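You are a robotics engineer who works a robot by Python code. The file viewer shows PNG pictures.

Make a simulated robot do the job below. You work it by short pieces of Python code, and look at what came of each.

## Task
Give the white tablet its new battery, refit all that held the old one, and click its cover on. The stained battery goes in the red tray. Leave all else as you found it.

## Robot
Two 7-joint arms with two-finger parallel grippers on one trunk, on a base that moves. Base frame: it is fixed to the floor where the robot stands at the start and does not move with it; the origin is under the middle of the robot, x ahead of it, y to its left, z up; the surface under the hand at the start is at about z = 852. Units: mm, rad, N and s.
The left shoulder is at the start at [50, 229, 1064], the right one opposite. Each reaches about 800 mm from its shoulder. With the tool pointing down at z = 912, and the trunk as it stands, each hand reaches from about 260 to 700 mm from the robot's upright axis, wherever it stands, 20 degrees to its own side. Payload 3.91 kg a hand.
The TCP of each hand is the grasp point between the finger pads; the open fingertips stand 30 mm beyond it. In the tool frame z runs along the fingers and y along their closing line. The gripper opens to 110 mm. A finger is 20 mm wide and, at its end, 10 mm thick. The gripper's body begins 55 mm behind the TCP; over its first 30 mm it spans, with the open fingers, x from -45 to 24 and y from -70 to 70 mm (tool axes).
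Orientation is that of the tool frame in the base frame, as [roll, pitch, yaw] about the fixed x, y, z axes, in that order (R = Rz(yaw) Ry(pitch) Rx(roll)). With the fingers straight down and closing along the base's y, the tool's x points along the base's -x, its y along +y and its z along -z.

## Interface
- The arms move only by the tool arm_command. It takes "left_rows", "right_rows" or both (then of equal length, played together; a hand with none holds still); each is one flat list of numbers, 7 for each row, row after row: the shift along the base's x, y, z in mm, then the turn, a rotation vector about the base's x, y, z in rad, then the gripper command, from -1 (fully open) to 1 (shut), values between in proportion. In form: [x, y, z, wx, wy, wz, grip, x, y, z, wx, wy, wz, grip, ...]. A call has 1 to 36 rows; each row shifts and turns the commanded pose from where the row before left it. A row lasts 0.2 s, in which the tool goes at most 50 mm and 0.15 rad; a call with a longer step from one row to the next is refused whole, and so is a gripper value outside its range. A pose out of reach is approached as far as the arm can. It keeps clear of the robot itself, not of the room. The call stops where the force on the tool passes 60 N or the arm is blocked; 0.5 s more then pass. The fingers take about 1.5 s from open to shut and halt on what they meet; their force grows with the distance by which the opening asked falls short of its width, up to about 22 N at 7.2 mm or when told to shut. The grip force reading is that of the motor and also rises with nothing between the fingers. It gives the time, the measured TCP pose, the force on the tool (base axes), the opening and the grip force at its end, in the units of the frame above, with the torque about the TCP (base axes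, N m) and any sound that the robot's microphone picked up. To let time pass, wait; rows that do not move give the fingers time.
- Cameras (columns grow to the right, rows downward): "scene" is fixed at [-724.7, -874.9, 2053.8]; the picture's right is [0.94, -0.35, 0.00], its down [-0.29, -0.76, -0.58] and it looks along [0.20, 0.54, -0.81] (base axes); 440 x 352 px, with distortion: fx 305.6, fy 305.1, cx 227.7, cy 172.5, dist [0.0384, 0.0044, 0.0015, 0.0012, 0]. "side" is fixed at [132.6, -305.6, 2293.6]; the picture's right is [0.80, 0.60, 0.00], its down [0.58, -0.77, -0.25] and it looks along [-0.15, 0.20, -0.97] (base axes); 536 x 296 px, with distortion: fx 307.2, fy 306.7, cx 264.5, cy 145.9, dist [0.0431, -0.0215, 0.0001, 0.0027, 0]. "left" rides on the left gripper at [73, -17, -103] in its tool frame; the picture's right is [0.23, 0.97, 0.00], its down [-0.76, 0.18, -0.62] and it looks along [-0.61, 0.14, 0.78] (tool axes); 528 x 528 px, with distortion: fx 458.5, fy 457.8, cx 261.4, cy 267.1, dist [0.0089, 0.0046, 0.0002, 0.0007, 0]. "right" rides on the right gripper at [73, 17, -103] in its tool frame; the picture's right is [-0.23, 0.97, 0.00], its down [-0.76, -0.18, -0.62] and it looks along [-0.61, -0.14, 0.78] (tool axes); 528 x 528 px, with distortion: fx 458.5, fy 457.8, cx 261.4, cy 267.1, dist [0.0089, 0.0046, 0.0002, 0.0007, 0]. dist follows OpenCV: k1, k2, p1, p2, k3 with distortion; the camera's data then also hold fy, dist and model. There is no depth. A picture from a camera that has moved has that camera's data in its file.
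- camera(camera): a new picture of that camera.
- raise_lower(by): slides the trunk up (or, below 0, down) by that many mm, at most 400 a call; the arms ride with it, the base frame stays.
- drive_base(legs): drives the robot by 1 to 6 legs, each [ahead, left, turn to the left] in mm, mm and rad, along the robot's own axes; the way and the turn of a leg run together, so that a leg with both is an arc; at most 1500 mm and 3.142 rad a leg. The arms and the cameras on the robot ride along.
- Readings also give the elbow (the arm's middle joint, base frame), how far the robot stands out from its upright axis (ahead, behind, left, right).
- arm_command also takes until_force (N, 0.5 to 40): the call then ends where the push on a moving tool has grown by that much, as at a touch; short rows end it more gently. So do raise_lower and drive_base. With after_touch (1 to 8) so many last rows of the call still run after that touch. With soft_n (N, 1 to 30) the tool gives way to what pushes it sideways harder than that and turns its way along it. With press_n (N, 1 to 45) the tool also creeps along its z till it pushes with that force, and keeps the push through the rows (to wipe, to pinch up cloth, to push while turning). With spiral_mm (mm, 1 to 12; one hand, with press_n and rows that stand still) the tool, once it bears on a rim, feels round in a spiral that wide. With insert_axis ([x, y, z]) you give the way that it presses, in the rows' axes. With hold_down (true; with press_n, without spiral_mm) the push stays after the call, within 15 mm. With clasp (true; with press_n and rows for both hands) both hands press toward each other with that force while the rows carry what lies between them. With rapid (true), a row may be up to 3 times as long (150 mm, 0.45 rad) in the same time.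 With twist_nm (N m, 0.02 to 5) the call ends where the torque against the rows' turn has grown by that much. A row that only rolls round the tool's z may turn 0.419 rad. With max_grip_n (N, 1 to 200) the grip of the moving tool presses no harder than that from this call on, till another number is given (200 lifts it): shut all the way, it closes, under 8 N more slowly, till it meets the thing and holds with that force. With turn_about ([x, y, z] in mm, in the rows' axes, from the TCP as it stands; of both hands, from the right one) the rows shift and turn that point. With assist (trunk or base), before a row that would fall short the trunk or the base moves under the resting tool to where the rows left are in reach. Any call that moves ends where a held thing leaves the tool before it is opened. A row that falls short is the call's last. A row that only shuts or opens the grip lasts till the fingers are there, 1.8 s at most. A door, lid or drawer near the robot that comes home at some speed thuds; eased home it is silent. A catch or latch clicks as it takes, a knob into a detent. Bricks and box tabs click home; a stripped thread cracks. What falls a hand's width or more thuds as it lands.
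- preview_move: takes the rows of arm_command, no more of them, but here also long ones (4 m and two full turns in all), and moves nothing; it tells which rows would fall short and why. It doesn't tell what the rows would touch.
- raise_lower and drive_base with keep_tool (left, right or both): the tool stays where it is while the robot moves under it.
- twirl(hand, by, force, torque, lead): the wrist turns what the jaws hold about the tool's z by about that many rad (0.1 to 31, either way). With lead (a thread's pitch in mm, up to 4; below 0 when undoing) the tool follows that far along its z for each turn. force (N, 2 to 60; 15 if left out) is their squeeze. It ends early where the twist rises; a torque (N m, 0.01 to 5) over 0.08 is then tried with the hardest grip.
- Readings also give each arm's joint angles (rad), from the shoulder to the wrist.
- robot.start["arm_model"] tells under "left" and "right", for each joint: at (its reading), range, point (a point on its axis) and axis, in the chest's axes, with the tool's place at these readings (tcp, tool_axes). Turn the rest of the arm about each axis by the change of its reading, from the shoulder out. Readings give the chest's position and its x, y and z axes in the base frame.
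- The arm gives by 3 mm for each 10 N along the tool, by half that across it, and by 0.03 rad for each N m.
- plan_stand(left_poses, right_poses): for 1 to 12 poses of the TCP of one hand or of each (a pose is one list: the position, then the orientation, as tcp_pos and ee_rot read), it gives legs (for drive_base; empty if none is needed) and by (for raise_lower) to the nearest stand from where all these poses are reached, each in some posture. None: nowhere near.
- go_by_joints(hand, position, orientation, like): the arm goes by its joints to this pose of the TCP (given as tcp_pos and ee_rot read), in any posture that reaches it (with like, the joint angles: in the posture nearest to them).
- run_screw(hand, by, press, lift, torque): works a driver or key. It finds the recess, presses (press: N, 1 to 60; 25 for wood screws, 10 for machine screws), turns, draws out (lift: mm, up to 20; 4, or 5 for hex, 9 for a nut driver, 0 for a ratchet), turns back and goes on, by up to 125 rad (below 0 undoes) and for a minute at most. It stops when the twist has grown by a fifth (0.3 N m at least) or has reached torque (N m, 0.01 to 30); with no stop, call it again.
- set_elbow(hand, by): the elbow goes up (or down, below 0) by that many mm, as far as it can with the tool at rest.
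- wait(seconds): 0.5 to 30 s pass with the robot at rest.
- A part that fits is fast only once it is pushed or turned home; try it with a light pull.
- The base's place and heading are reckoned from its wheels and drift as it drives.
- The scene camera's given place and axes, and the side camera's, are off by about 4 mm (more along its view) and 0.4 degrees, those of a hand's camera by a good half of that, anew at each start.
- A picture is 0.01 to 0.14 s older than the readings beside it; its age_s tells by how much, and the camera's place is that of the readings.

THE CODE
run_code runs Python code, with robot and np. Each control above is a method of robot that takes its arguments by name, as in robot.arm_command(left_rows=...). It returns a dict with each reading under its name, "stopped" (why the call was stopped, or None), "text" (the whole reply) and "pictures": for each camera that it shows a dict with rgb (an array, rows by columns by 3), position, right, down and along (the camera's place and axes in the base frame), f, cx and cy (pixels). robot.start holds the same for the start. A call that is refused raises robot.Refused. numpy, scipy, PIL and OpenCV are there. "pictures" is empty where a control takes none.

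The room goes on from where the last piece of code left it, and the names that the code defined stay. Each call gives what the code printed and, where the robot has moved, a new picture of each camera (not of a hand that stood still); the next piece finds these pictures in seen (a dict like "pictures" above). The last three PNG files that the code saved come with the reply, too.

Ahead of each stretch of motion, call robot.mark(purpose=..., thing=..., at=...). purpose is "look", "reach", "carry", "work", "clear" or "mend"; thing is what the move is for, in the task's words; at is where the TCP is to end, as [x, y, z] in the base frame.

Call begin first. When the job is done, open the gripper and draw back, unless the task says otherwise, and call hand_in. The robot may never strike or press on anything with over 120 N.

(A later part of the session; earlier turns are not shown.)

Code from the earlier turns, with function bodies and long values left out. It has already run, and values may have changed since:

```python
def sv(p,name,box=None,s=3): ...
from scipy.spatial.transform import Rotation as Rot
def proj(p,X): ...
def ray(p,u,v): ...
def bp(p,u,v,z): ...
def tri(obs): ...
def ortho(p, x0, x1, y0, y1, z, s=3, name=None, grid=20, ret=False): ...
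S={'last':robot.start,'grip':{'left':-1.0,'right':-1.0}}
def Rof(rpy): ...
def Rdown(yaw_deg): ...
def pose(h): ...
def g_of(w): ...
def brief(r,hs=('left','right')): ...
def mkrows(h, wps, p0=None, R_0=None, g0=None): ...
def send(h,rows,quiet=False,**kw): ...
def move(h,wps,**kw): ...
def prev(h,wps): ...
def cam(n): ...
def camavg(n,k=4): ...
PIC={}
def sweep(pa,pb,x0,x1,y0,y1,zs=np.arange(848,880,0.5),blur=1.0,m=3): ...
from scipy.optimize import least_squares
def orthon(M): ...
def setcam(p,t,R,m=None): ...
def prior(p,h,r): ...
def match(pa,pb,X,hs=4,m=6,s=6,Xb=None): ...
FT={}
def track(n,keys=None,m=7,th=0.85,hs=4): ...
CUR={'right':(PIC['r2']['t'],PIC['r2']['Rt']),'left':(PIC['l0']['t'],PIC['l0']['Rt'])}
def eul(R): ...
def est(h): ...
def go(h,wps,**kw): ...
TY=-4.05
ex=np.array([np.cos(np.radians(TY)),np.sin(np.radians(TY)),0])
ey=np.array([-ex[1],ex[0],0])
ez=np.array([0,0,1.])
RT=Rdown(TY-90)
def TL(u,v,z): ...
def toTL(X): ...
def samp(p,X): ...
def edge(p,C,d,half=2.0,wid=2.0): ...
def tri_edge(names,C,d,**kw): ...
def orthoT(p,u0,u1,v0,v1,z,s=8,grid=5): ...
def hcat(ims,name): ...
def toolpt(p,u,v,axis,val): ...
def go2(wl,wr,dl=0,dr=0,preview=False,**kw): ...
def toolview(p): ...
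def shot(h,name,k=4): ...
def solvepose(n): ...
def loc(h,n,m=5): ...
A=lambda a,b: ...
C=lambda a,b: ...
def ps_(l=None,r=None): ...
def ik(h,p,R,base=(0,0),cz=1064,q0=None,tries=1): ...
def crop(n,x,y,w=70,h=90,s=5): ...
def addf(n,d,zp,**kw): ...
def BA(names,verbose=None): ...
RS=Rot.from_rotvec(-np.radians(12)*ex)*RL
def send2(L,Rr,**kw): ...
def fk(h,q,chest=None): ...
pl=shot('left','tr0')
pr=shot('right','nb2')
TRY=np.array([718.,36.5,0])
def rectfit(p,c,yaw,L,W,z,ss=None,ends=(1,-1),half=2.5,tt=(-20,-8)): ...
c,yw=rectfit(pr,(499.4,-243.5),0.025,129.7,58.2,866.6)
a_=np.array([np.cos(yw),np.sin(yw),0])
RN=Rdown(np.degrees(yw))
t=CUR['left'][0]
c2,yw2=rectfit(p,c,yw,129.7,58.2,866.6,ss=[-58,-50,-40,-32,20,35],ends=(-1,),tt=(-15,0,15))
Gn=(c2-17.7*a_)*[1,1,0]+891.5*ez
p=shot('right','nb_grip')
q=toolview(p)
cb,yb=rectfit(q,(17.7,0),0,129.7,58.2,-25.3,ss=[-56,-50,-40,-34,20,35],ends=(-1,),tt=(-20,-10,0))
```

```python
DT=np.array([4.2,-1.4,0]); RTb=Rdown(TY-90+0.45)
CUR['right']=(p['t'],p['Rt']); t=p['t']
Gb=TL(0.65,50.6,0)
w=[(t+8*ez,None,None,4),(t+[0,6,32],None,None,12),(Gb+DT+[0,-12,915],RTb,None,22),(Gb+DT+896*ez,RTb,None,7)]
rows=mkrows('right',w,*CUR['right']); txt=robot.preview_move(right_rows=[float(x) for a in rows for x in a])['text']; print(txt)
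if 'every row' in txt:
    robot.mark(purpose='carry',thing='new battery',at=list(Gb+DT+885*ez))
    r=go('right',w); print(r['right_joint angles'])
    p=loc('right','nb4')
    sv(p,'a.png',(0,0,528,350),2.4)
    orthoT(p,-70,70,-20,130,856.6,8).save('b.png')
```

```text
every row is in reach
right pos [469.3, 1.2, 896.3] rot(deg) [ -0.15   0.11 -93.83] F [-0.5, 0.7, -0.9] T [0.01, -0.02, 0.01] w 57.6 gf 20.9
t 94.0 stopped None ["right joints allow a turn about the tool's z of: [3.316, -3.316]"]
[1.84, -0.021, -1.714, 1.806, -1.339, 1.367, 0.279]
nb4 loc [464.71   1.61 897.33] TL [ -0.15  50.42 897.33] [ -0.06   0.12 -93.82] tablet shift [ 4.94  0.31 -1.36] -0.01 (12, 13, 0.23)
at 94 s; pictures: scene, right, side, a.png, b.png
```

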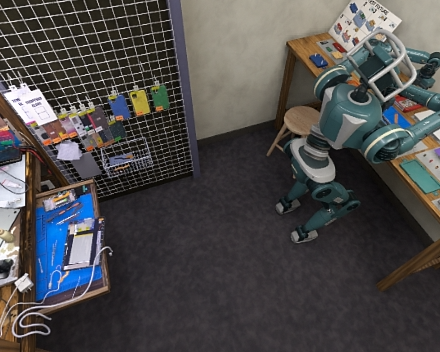

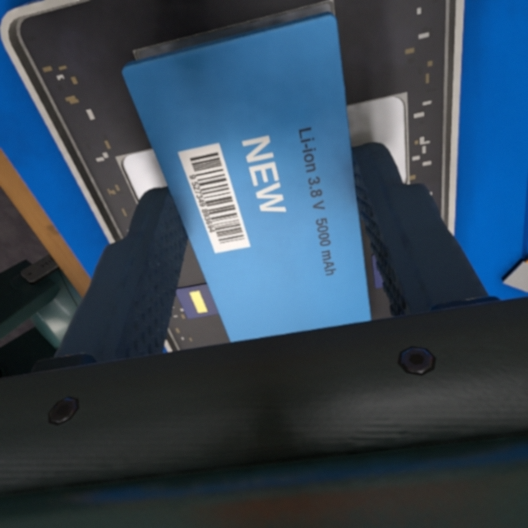

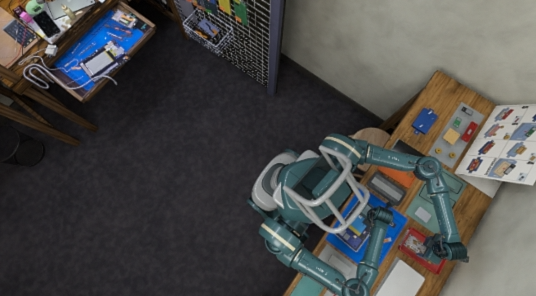

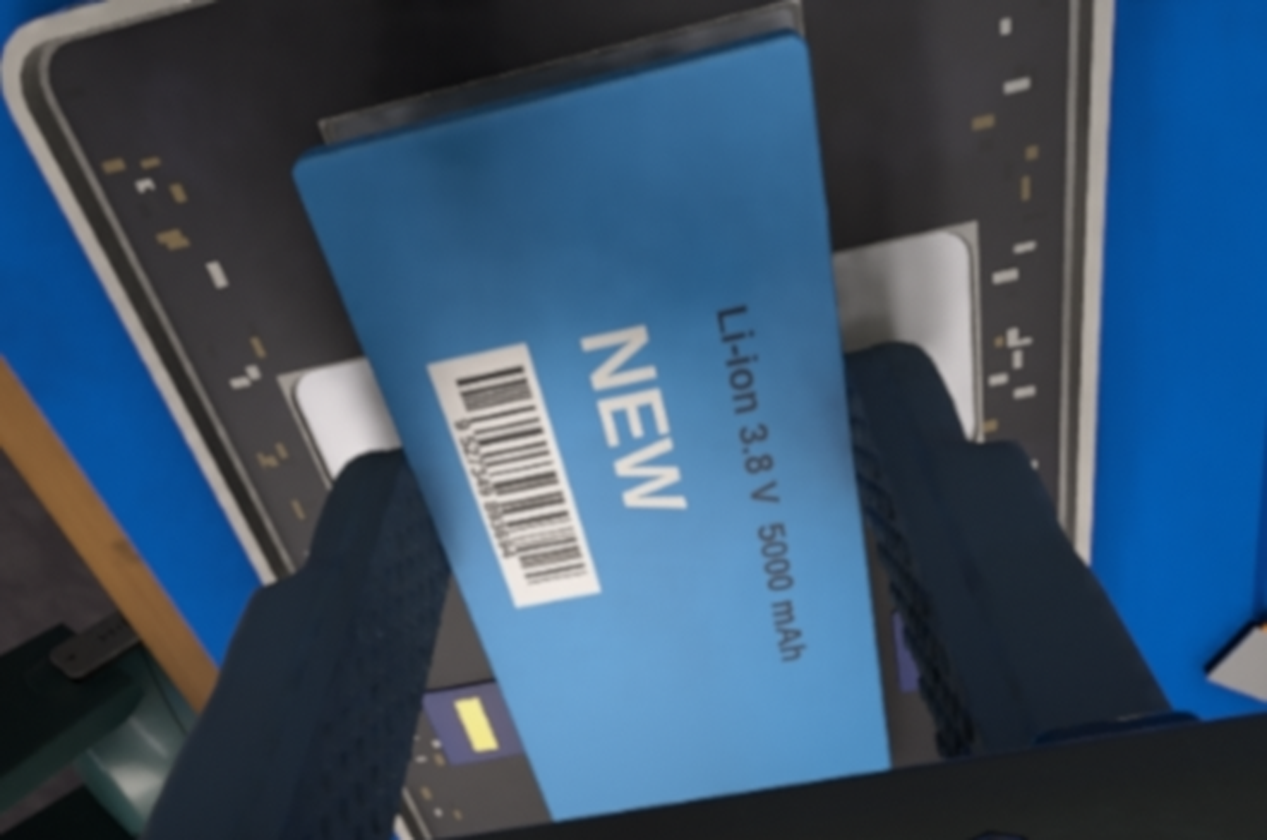

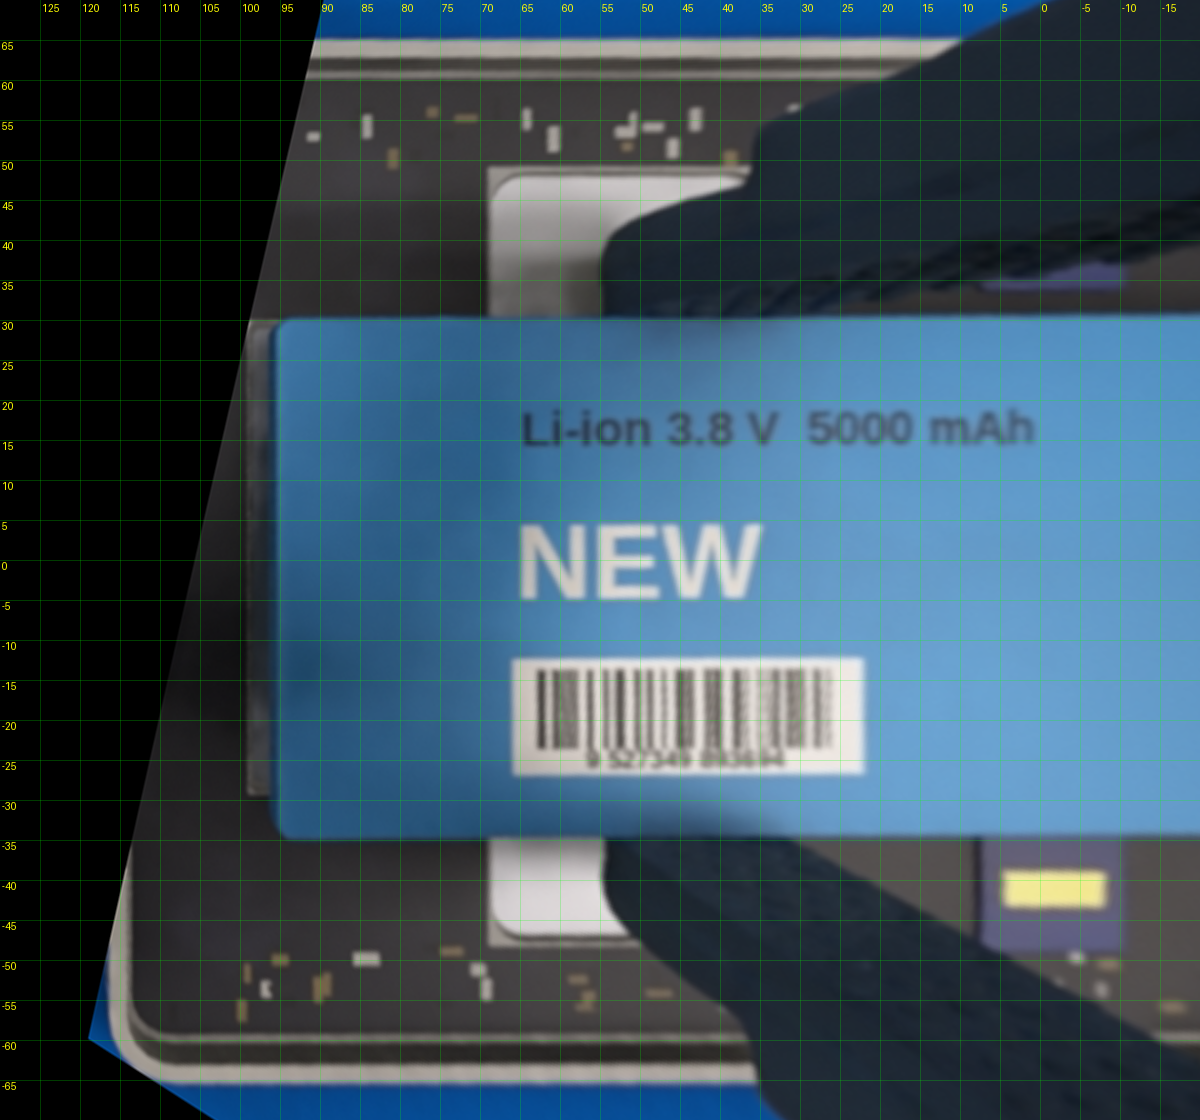

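```python
DT=np.array([4.8,0,-1.0])
addf('nb4',dict(b1=(53,62.5,856.6),b2=(-52.5,70,856.6),b3=(-48,69,856.6),b4=(-55,57,856.6),b5=(-53,98,856.6),b6=(53,51,856.6)),856.6)
addf('nb4',dict(b7=(-41,4.6,857.9),b8=(-41,-8,857.9)),856.6)
Gb=TL(0.55,50.45,0)
robot.mark(purpose='carry',thing='new battery',at=list(Gb+DT+885*ez))
r=go('right',[(Gb+892*ez,RT,None,2.5),(Gb+889.5*ez,RT,None,1.3)])
p=loc('right','nb5')
orthoT(p,-70,70,-20,130,856.6,8).save('b.png')
```

```text
right pos [469.4, 0.1, 889.5] rot(deg) [ -0.09   0.17 -93.83] F [0.9, -0.3, -0.9] T [-0.02, -0.02, -0.03] w 57.6 gf 21.0
t 95.3 stopped None ["right joints allow a turn about the tool's z of: [3.316, -3.316]"]
nb5 loc [465.2    1.75 889.27] TL [  0.33  50.6  889.27] [ -0.07   0.14 -94.09] tablet shift [ 4.55 -0.81 -0.33] 0.28 (20, 20, 0.12)
at 95 s; pictures: scene, right, side, b.png
```

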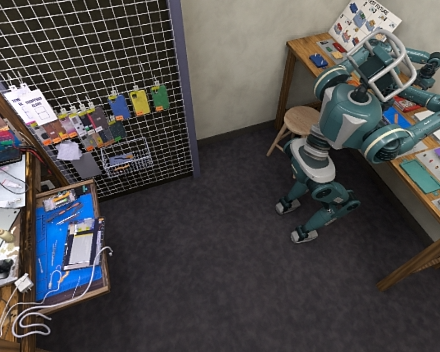

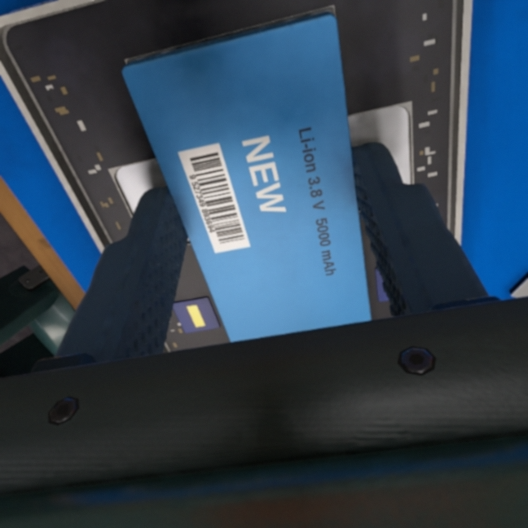

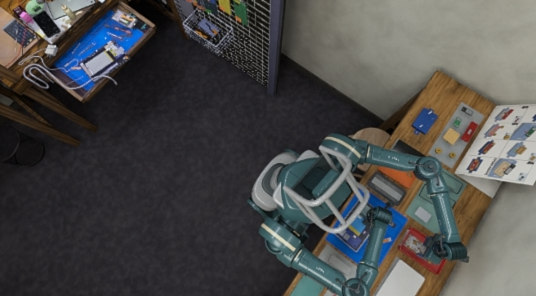

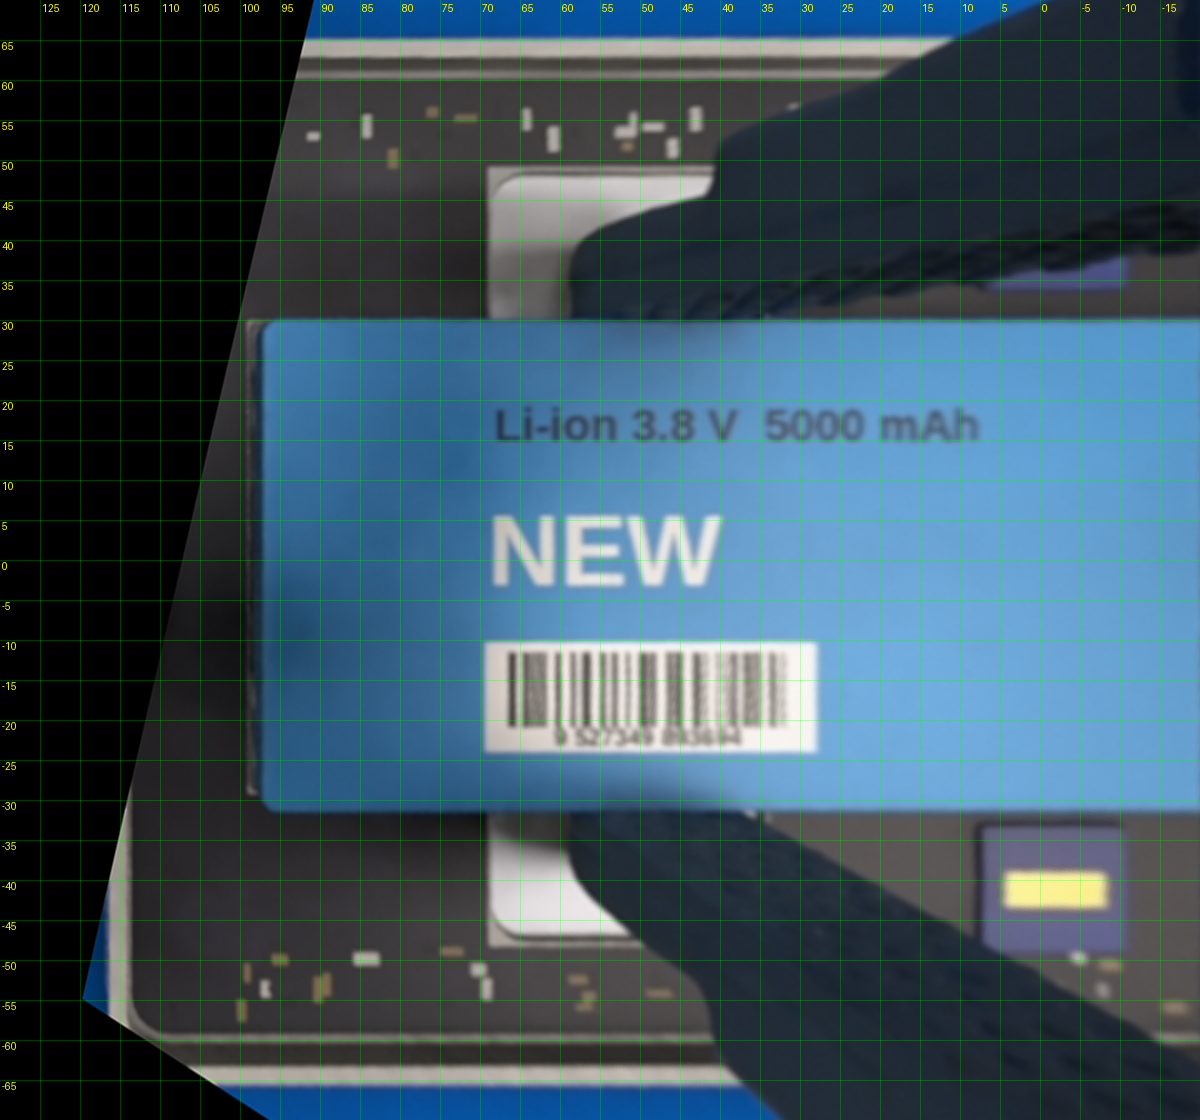

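```python
robot.mark(purpose='work',thing='new battery',at=list(Gb+DT+885*ez))
g=S['grip']['right']
r=send('right',[[0.2,-0.1,-1,0,0,0,g]]+[[0,0,-1,0,0,0,g]]*9,until_force=12)
p=loc('right','nb6')
orthoT(p,-70,70,-20,130,859.75,8).save('b.png')
```

```text
right pos [470.1, 1.9, 884.5] rot(deg) [ -0.09   0.11 -93.83] F [0.3, 0.4, 0.2] T [-0.07, 0.0, 0.03] w 57.6 gf 21.2
t 98.0 stopped stopped in row 10 (right hand): the force on the tool changed by as much as was asked; the commanded pose now lies on the row's line, as far along as the tool got ["right joints allow a turn about the tool's z of: [3.142, -3.316]", 'heard: snap', "stopped in row 10 (right hand): the force on the tool changed by as much as was asked; the commanded pose now lies on the row's line, as far along as the tool got"]
nb6 loc [465.39   1.55 884.68] TL [  0.53  50.42 884.68] [ -0.08   0.07 -94.09] tablet shift [ 4.09  0.02 -0.56] 0.29 (20, 20, 0.08)
at 98 s; pictures: scene, right, side, b.png
```

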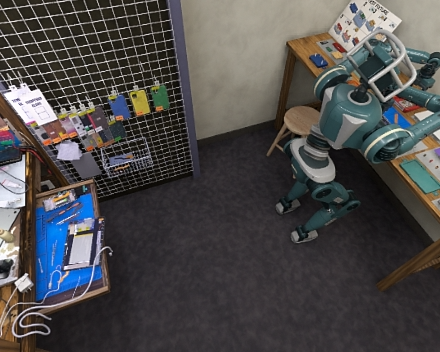

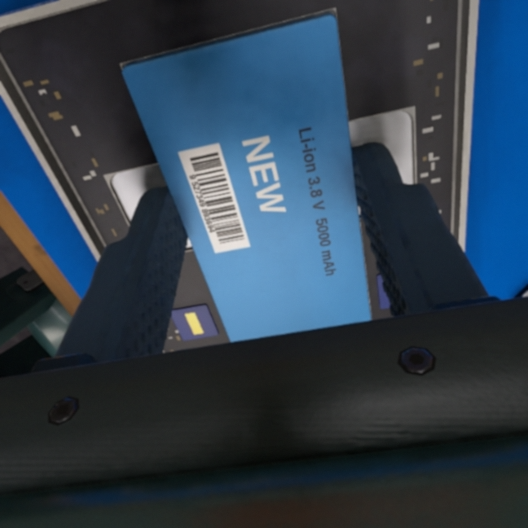

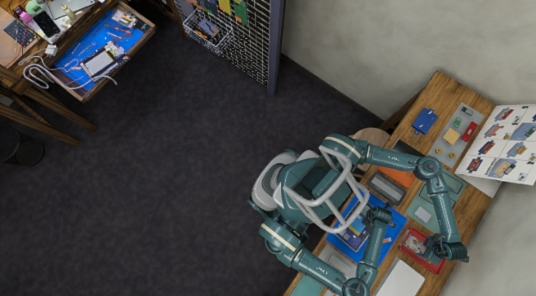

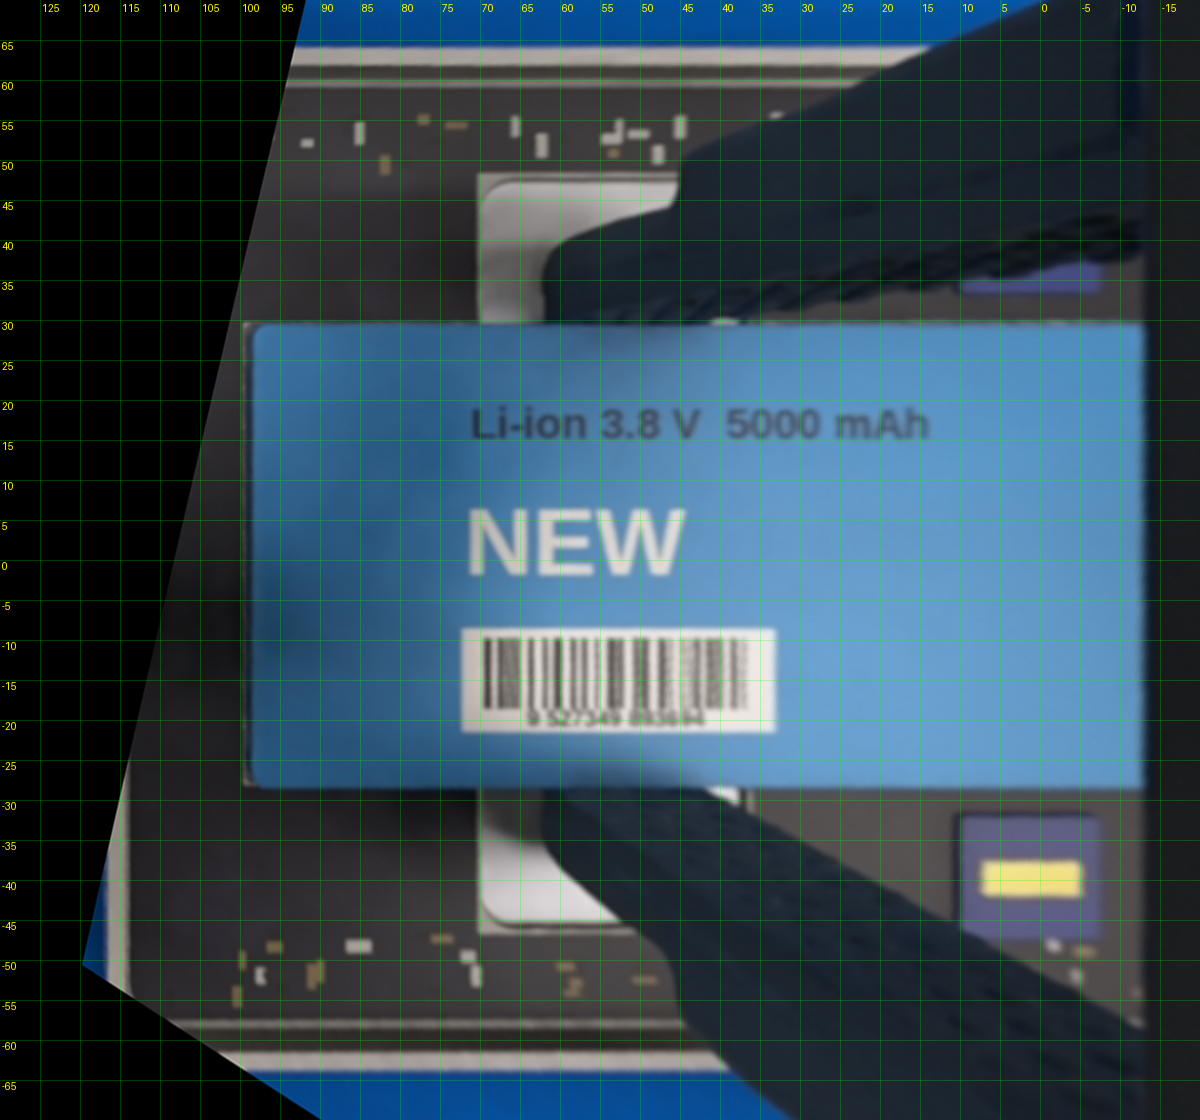

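```python
robot.mark(purpose='work',thing='new battery, light pull',at=list(Gb+DT+886*ez))
r=send('right',[[0,0,0.55,0,0,0,g]]*2+[[0,0,0,0,0,0,g]]*4)
print([l for l in r['text'].split('\n') if 'mean' in l])
p=loc('right','nb7')
```

```text
right pos [470.1, 1.8, 884.9] rot(deg) [ -0.09   0.17 -93.83] F [-0.7, 0.1, -1.2] T [0.0, 0.02, 0.01] w 57.6 gf 20.8
t 99.2 stopped None ["right joints allow a turn about the tool's z of: [3.316, -3.316]"]
['left_mean force: [0.28, -0.45, 0.03]', 'right_mean force: [-0.06, -0.18, -2.3]']
nb7 loc [465.38   1.53 884.68] TL [  0.52  50.4  884.68] [ -0.06   0.12 -94.09] tablet shift [4.49 0.62 0.12] 0.32 (20, 20, 0.08)
at 99 s; pictures: scene, side
```

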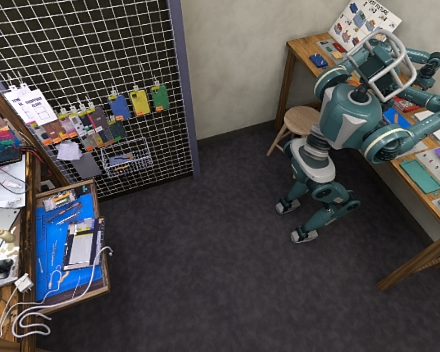

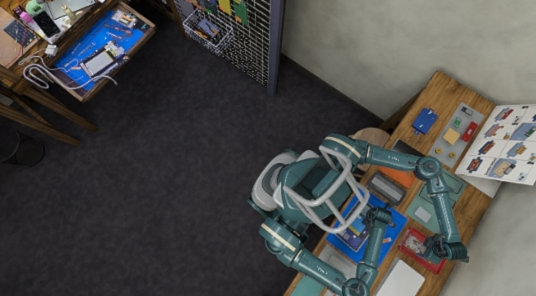

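```python
DT=np.array([4.3,0,-0.2]); DR=np.array([1.0,0.3,0])
CUR['right']=est('right');CUR['left']=est('left'); t=CUR['right'][0]
robot.mark(purpose='clear',thing='new battery',at=list(t+[0,-10,30]))
go('right',[(t-0.7*ez,None,None,5),(None,None,66,5),(None,None,66,5),(t-0.3*ez,None,66,5),(t+10*ez,None,66,5),(t+[4,-14,32],None,66,12)])
p=loc('right','nb8'); orthoT(p,-70,70,-70,110,859.75,6).save('a.png'); CUR['right']=est('right')
Pp=PIC['plate_down']['t0']+DR; Ps=PIC['spk_down']['t0']+DR; RSb=Rot.from_euler('z',np.radians(0.2))*RS
wr=[(Pp+[-6,8,28],RT,44,22),(Pp+14*ez,RT,41,7)]; wl=[(Ps+[10,2,42],RSb,54,12),(Ps+12*ez,RSb,54,8)]
go2(wl,wr,dl=1,preview=True)
robot.mark(purpose='reach',thing='speaker',at=list(Ps))
go2(wl,wr,dl=1)
pl=shot('left','spk2'); pr=shot('right','pl2')
hcat([ortho(toolview(PIC['plate_grip']),-30,30,-40,40,-27.4,8,None,5),ortho(toolview(pr),-30,30,-40,40,-27.4-14,8,None,5)],'b.png')
PIC['spk_down']=setcam(PIC['spk_down'],PIC['spk_down']['t'],PIC['spk_down']['Rt'])
hcat([ortho(PIC[n],540,620,20,90,858.3,8,None,5) for n in['spk_down','spk2']],'c.png')
```

```text
right pos [473.7, -13.5, 917.0] rot(deg) [  0.03   0.11 -93.77] F [0.1, -0.5, -0.5] T [-0.03, 0.02, 0.02] w 66.5 gf 0.0
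t 102.0 stopped None ["right joints allow a turn about the tool's z of: [3.316, -3.316]"]
nb8 loc [468.85 -12.57 917.52] TL [  4.97  36.57 917.52] [ -0.05   0.22 -94.14] tablet shift [ 4.61 -0.79  0.07] 0.42 (25, 25, 0.18)
17 every row is in reach
left pos [581.5, 62.4, 897.5] rot(deg) [ 0.15 11.97 86.32] F [0.1, 0.4, 0.0] T [0.02, -0.04, -0.02] w 55.4 gf 0.1
right pos [581.4, -135.4, 897.0] rot(deg) [  0.38   0.06 -94.06] F [1.1, 0.5, 0.4] T [0.0, -0.01, -0.02] w 41.2 gf 0.0
t 105.9 stopped None ["left joints allow a turn about the tool's z of: [2.443, -3.491]", "right joints allow a turn about the tool's z of: [3.665, -2.793]"]
at 106 s; pictures: scene, right, left, side, a.png, b.png, c.png
```

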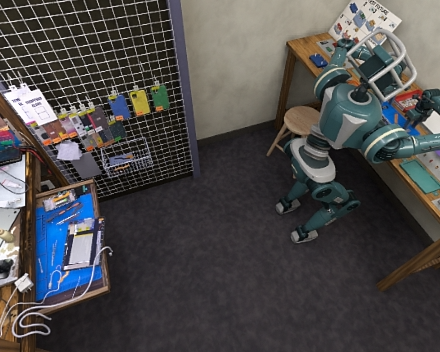

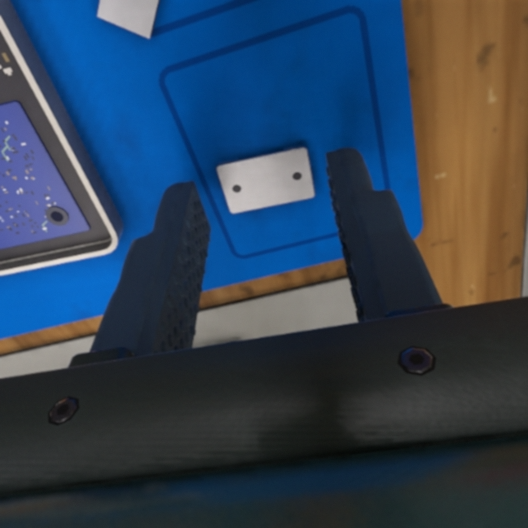

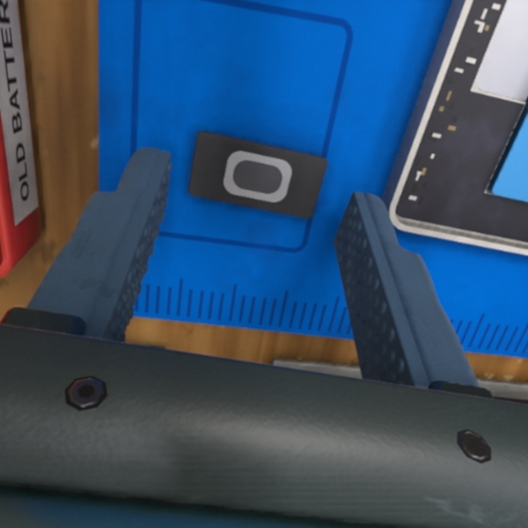

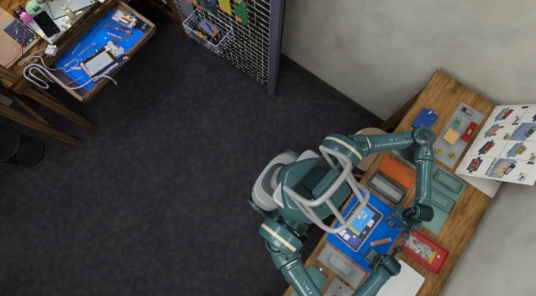

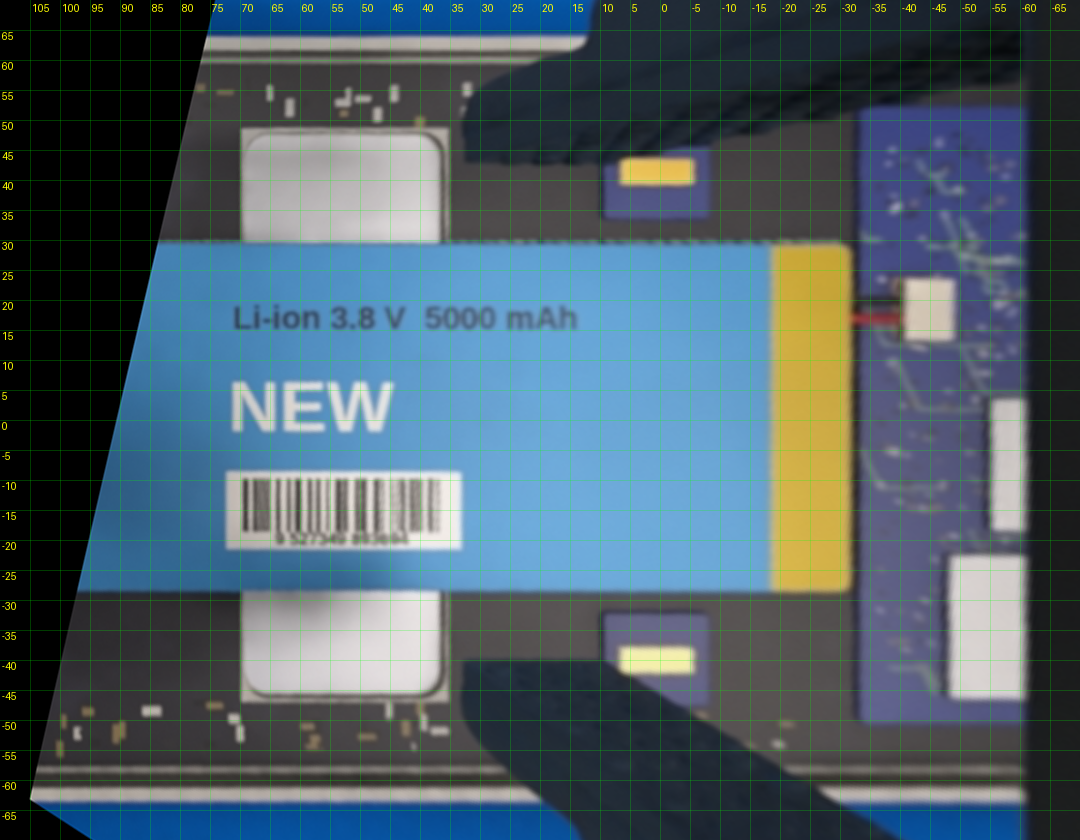

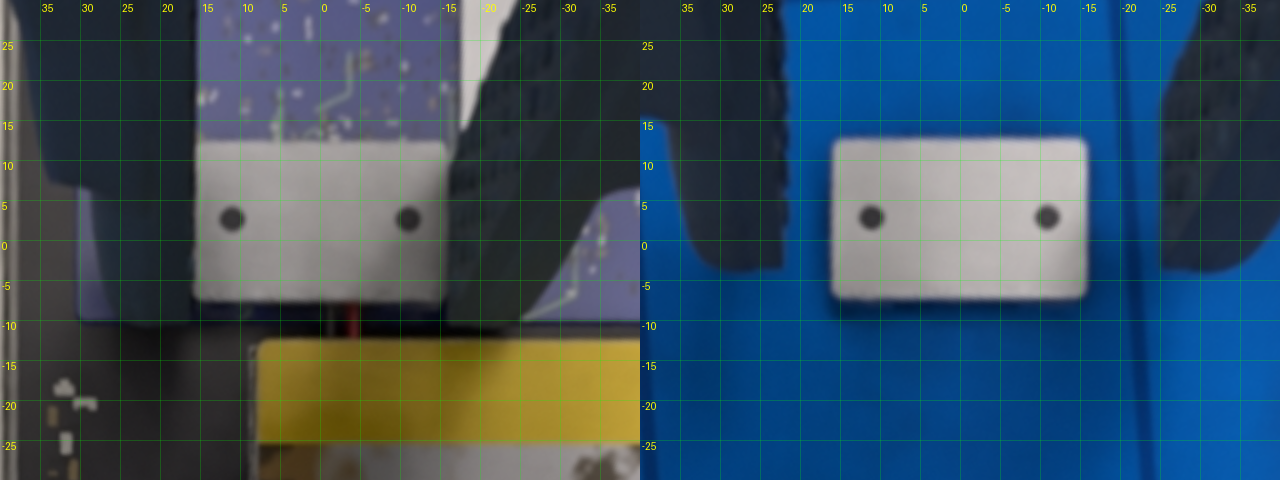

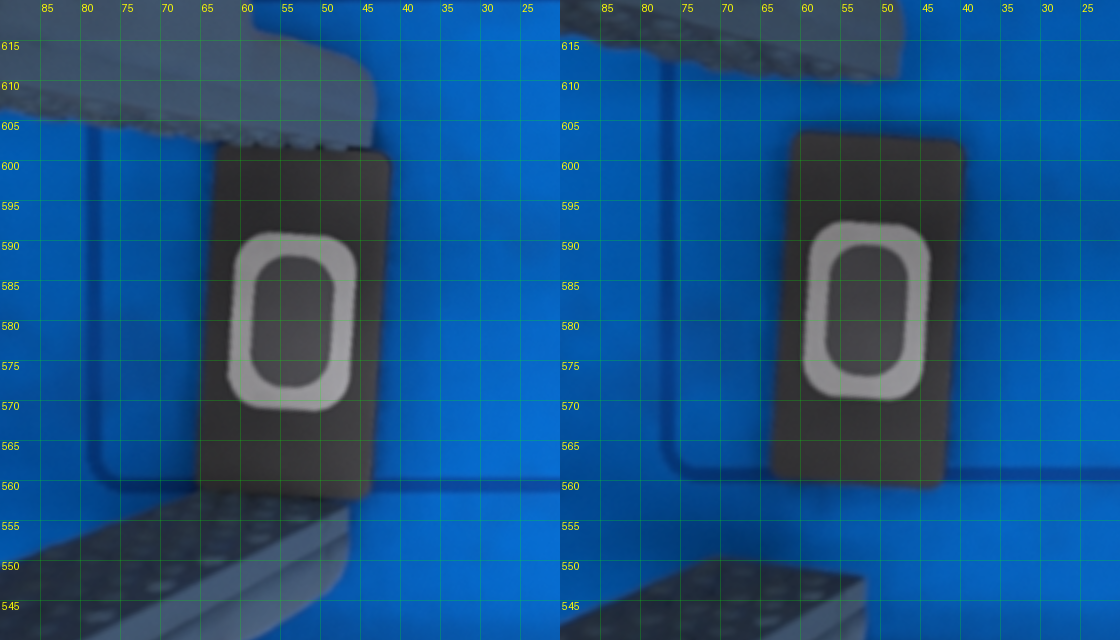

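```python
CUR['left']=(pl['t'],pl['Rt'])
Ps=PIC['spk_down']['t']+[1.4,-1.7,0]
robot.mark(purpose='reach',thing='speaker',at=list(Ps))
go('left',[(Ps+5*ez,None,None,3),(Ps-3*ez,None,None,1)],until_force=2.5)
p=shot('left','spk3')
m=match(PIC['spk_down'],p,np.array([579.8,53.5,858.3]),10,4); print(m); d=(m[2]-[579.8,53.5,858.3])-(p['t']-PIC['spk_down']['t']); print(d)
d=np.clip(d,-1.5,1.5)
send('left',[[d[0],0,0.9,0,0,0,g_of(49)],[0,0,0,0,0,0,g_of(44)],[0,0,0,0,0,0,g_of(40)],[0,0,0,0,0,0,g_of(33)],[0,0,0,0,0,0,g_of(33)]])
p=shot('left','spk_grip2')
# where must the hand be for the held part to look as in its seat?
def seatpose(ref,n,pts,hs=4):
    pr_=PIC[ref]; q=setcam(PIC[n],pr_['t'],pr_['Rt']); U=[];X=[]
    for P_ in pts:
        m=match(pr_,q,P_,hs,4)
        if m and m[1]>.8: U.append(m[0]);X.append(P_)
    U=np.array(U);X=np.array(X)
    f=lambda v:setcam(q,pr_['t']+v[:3],Rot.from_rotvec([0,0,v[3]])*pr_['Rt'])
    s=least_squares(lambda v:np.concatenate([(proj(f(v),X)-U).ravel()/.15,[v[2]/1.0]]),np.zeros(4),x_scale=[1,1,1,.01])
    print(len(X),'delta',np.round(s.x[:3],2),np.round(np.degrees(s.x[3]),2),np.round(s.fun,1)); return f(s.x)
SPK=[FT[k]['X'] for k in['sp1','sp2','sp3','sp4']]
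qs=seatpose('spk_grip','spk_grip2',SPK)
hcat([orthoT(x,-35,35,75,125,861.5,10) for x in[PIC['spk_grip'],qs]],'a.png')
```

```text
left pos [580.7, 59.1, 884.0] rot(deg) [ 0.15 11.86 86.32] F [0.3, 0.7, 0.6] T [0.01, -0.01, 0.0] w 55.4 gf 0.0
t 108.8 stopped stopped in row 11 (left hand): the force on the tool changed by as much as was asked; the commanded pose now lies on the row's line, as far along as the tool got ["left joints allow a turn about the tool's z of: [2.443, -3.491]", "stopped in row 11 (left hand): the force on the tool changed by as much as was asked; the commanded pose now lies on the row's line, as far along as the tool got"]
(array([256.45431648, 198.77207379]), 0.9919304251670837, array([581.40446606,  52.26866842, 858.3       ]))
[0.64724632 0.07835165 0.8936672 ]
left pos [582.8, 59.0, 884.8] rot(deg) [ 0.15 11.86 86.32] F [-0.1, 0.0, -0.6] T [0.01, 0.02, 0.02] w 43.0 gf 20.4
t 110.0 stopped None ["left joints allow a turn about the tool's z of: [2.443, -3.491]"]
4 delta [ 0.02 -0.41  0.72] -0.06 [-0.4 -0.3  0.6 -0.7 -0.4  0.1  0.2  0.8  0.7]
at 110 s; pictures: scene, left, side, a.png
```

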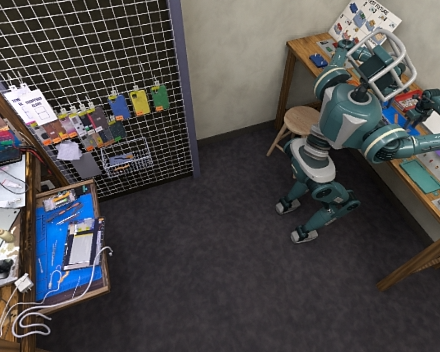

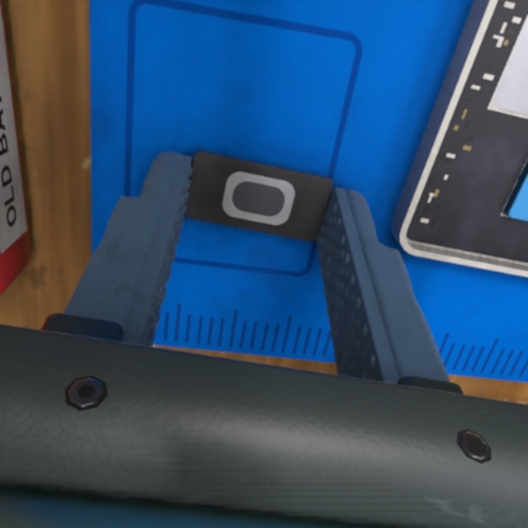

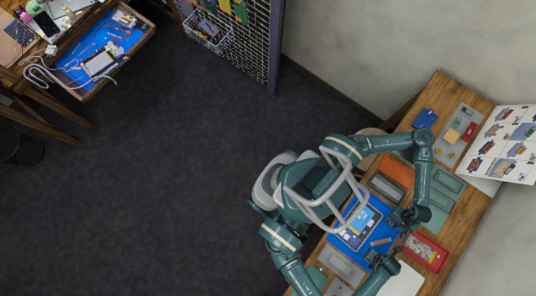

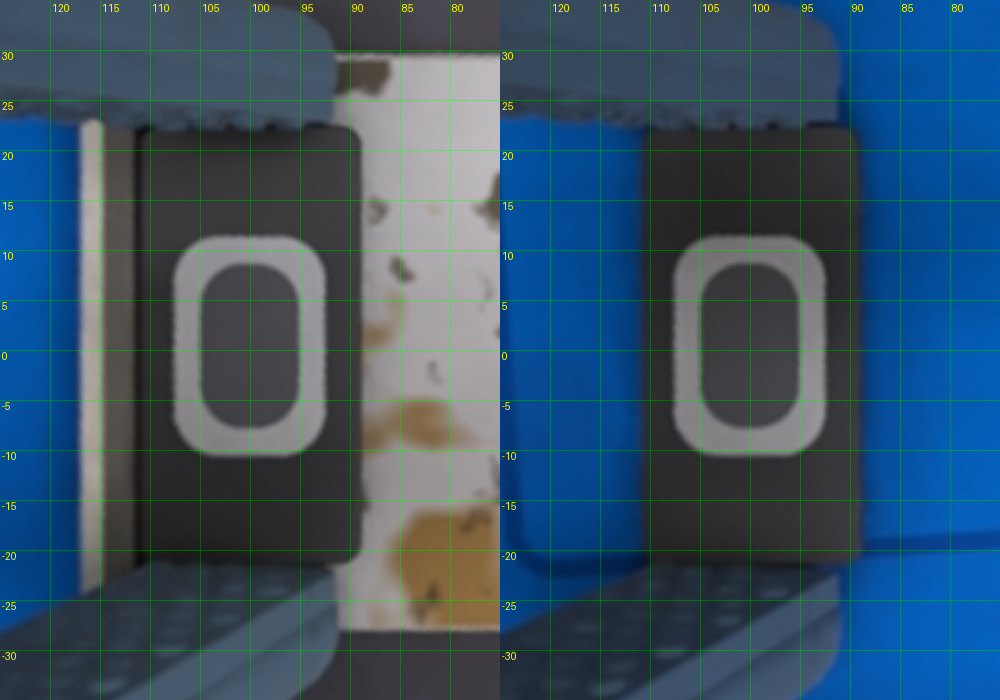

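```python
CUR['left']=(p['t'],p['Rt']); t=p['t']
DTl=np.array([3.8,-1.8,0.5]); DT=DTl
Ts=qs['t']; print(toTL(Ts),eul(qs['Rt']))
robot.mark(purpose='carry',thing='speaker',at=list(Ts+DT))
go('left',[(t+[-3,0,20],None,None,7),(Ts+DT+[6,0,17],None,None,20),(Ts+DT+5*ez,None,None,5)])
p=loc('left','spk4'); print('to go',np.round(Ts-p['t'],2))
sv(p,'a.png',(0,0,528,350),2.4)
```

```text
[  0.36 106.67 888.11] [-0.01 11.98 85.93]
left pos [472.0, 56.2, 893.7] rot(deg) [ 0.15 11.86 86.32] F [-0.1, -1.0, -0.8] T [0.01, -0.02, 0.02] w 43.0 gf 21.0
t 112.8 stopped None ["left joints allow a turn about the tool's z of: [2.793, -3.142]"]
spk4 loc [468.07  57.64 892.84] TL [ -0.76 106.55 892.84] [ 0.13 11.93 85.76] tablet shift [ 3.28 -1.55 -0.52] 0.54 (20, 20, 0.11)
to go [ 1.13  0.03 -4.73]
at 113 s; pictures: scene, left, side, a.png
```

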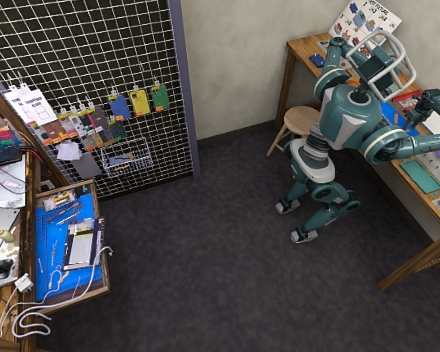

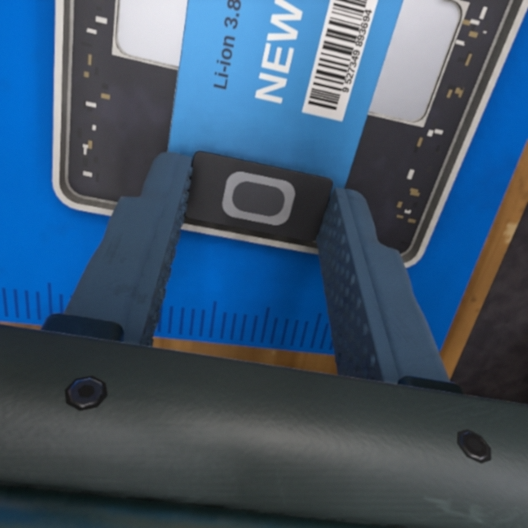

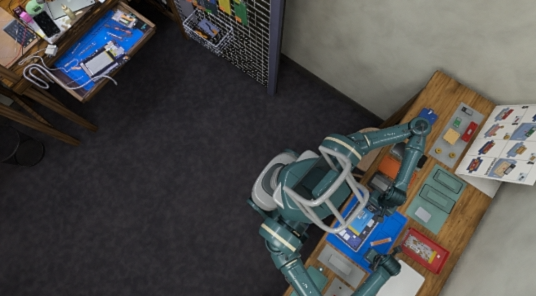

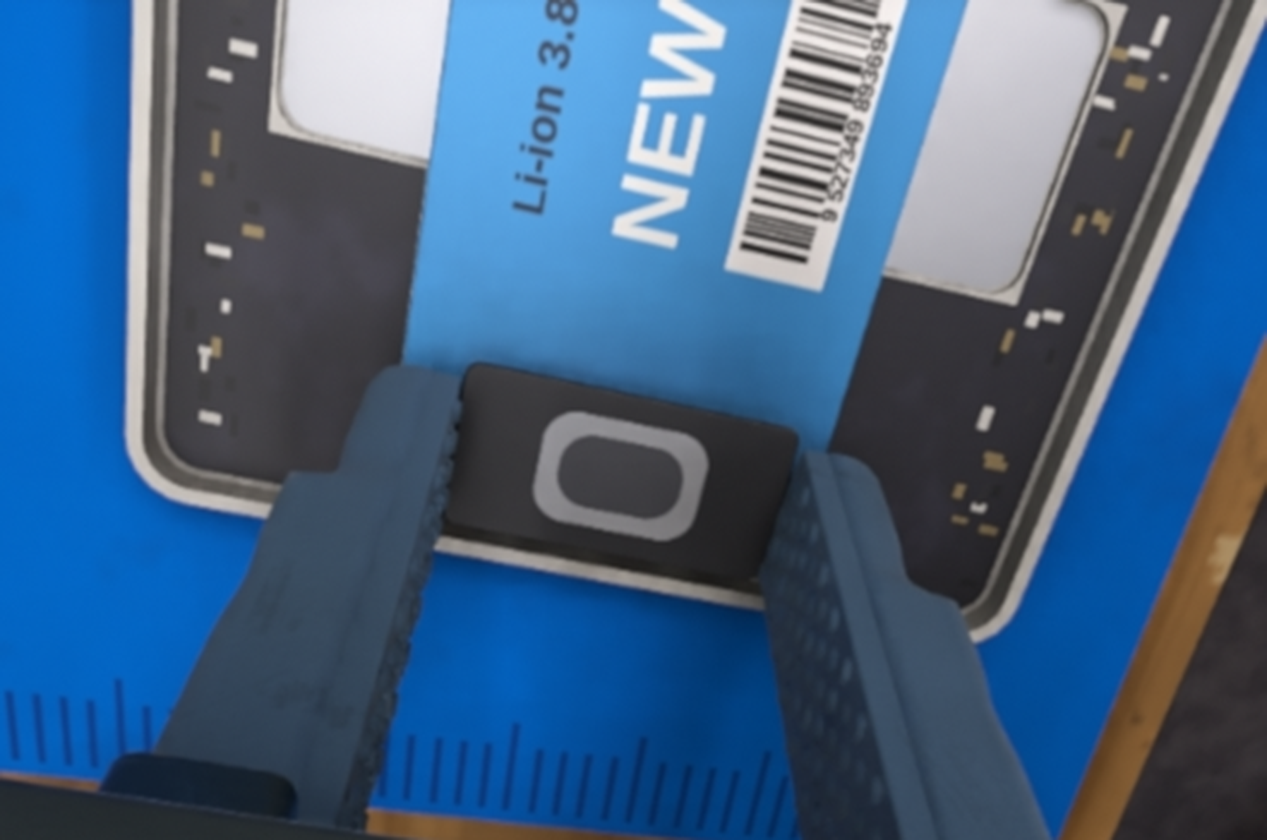

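```python
def seat(h,T,RTg,name,F=12,n=9):
    Rc=CUR[h][1]; dz=(RTg*Rc.inv()).as_rotvec()[2]
    go(h,[(T+2.5*ez,Rot.from_rotvec([0,0,dz])*Rc,None,1.3)],quiet=True)
    p=loc(h,name+'_a'); d=T-p['t']; print('to go',np.round(d,2)); g=S['grip'][h]
    assert np.linalg.norm(d[:2])<1.5
    r=send(h,[[d[0],d[1],-1,0,0,0,g]]+[[0,0,-1,0,0,0,g]]*n,until_force=F)
    p=loc(h,name+'_b'); print('left over',np.round(T-p['t'],2)); return r,p
robot.mark(purpose='work',thing='speaker',at=list(Ts+DT))
r,p=seat('left',Ts,qs['Rt'],'spk5')
hcat([orthoT(x,-60,60,65,125,861.5,9) for x in[PIC['spk_grip'],p]],'a.png')
```

```text
spk5_a loc [469.22  57.07 890.56] TL [  0.43 106.07 890.56] [ 0.15 11.83 85.78] tablet shift [ 3.12 -1.95 -0.51] 0.53 (20, 20, 0.13)
to go [-0.02  0.6  -2.45]
left pos [473.0, 57.5, 889.1] rot(deg) [ 0.15 11.86 86.32] F [-0.3, 0.2, 0.4] T [0.03, -0.01, 0.0] w 43.0 gf 20.9
t 115.8 stopped stopped in row 9 (left hand): the force on the tool changed by as much as was asked; the commanded pose now lies on the row's line, as far along as the tool got ["left joints allow a turn about the tool's z of: [2.618, -3.142]", 'heard: snap', "stopped in row 9 (left hand): the force on the tool changed by as much as was asked; the commanded pose now lies on the row's line, as far along as the tool got"]
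spk5_b loc [469.25  57.65 888.01] TL [  0.42 106.65 888.01] [ 0.08 11.86 85.69] tablet shift [ 3.23 -0.7   0.09] 0.62 (20, 20, 0.11)
left over [-0.05  0.02  0.1 ]
at 116 s; pictures: scene, left, side, a.png
```

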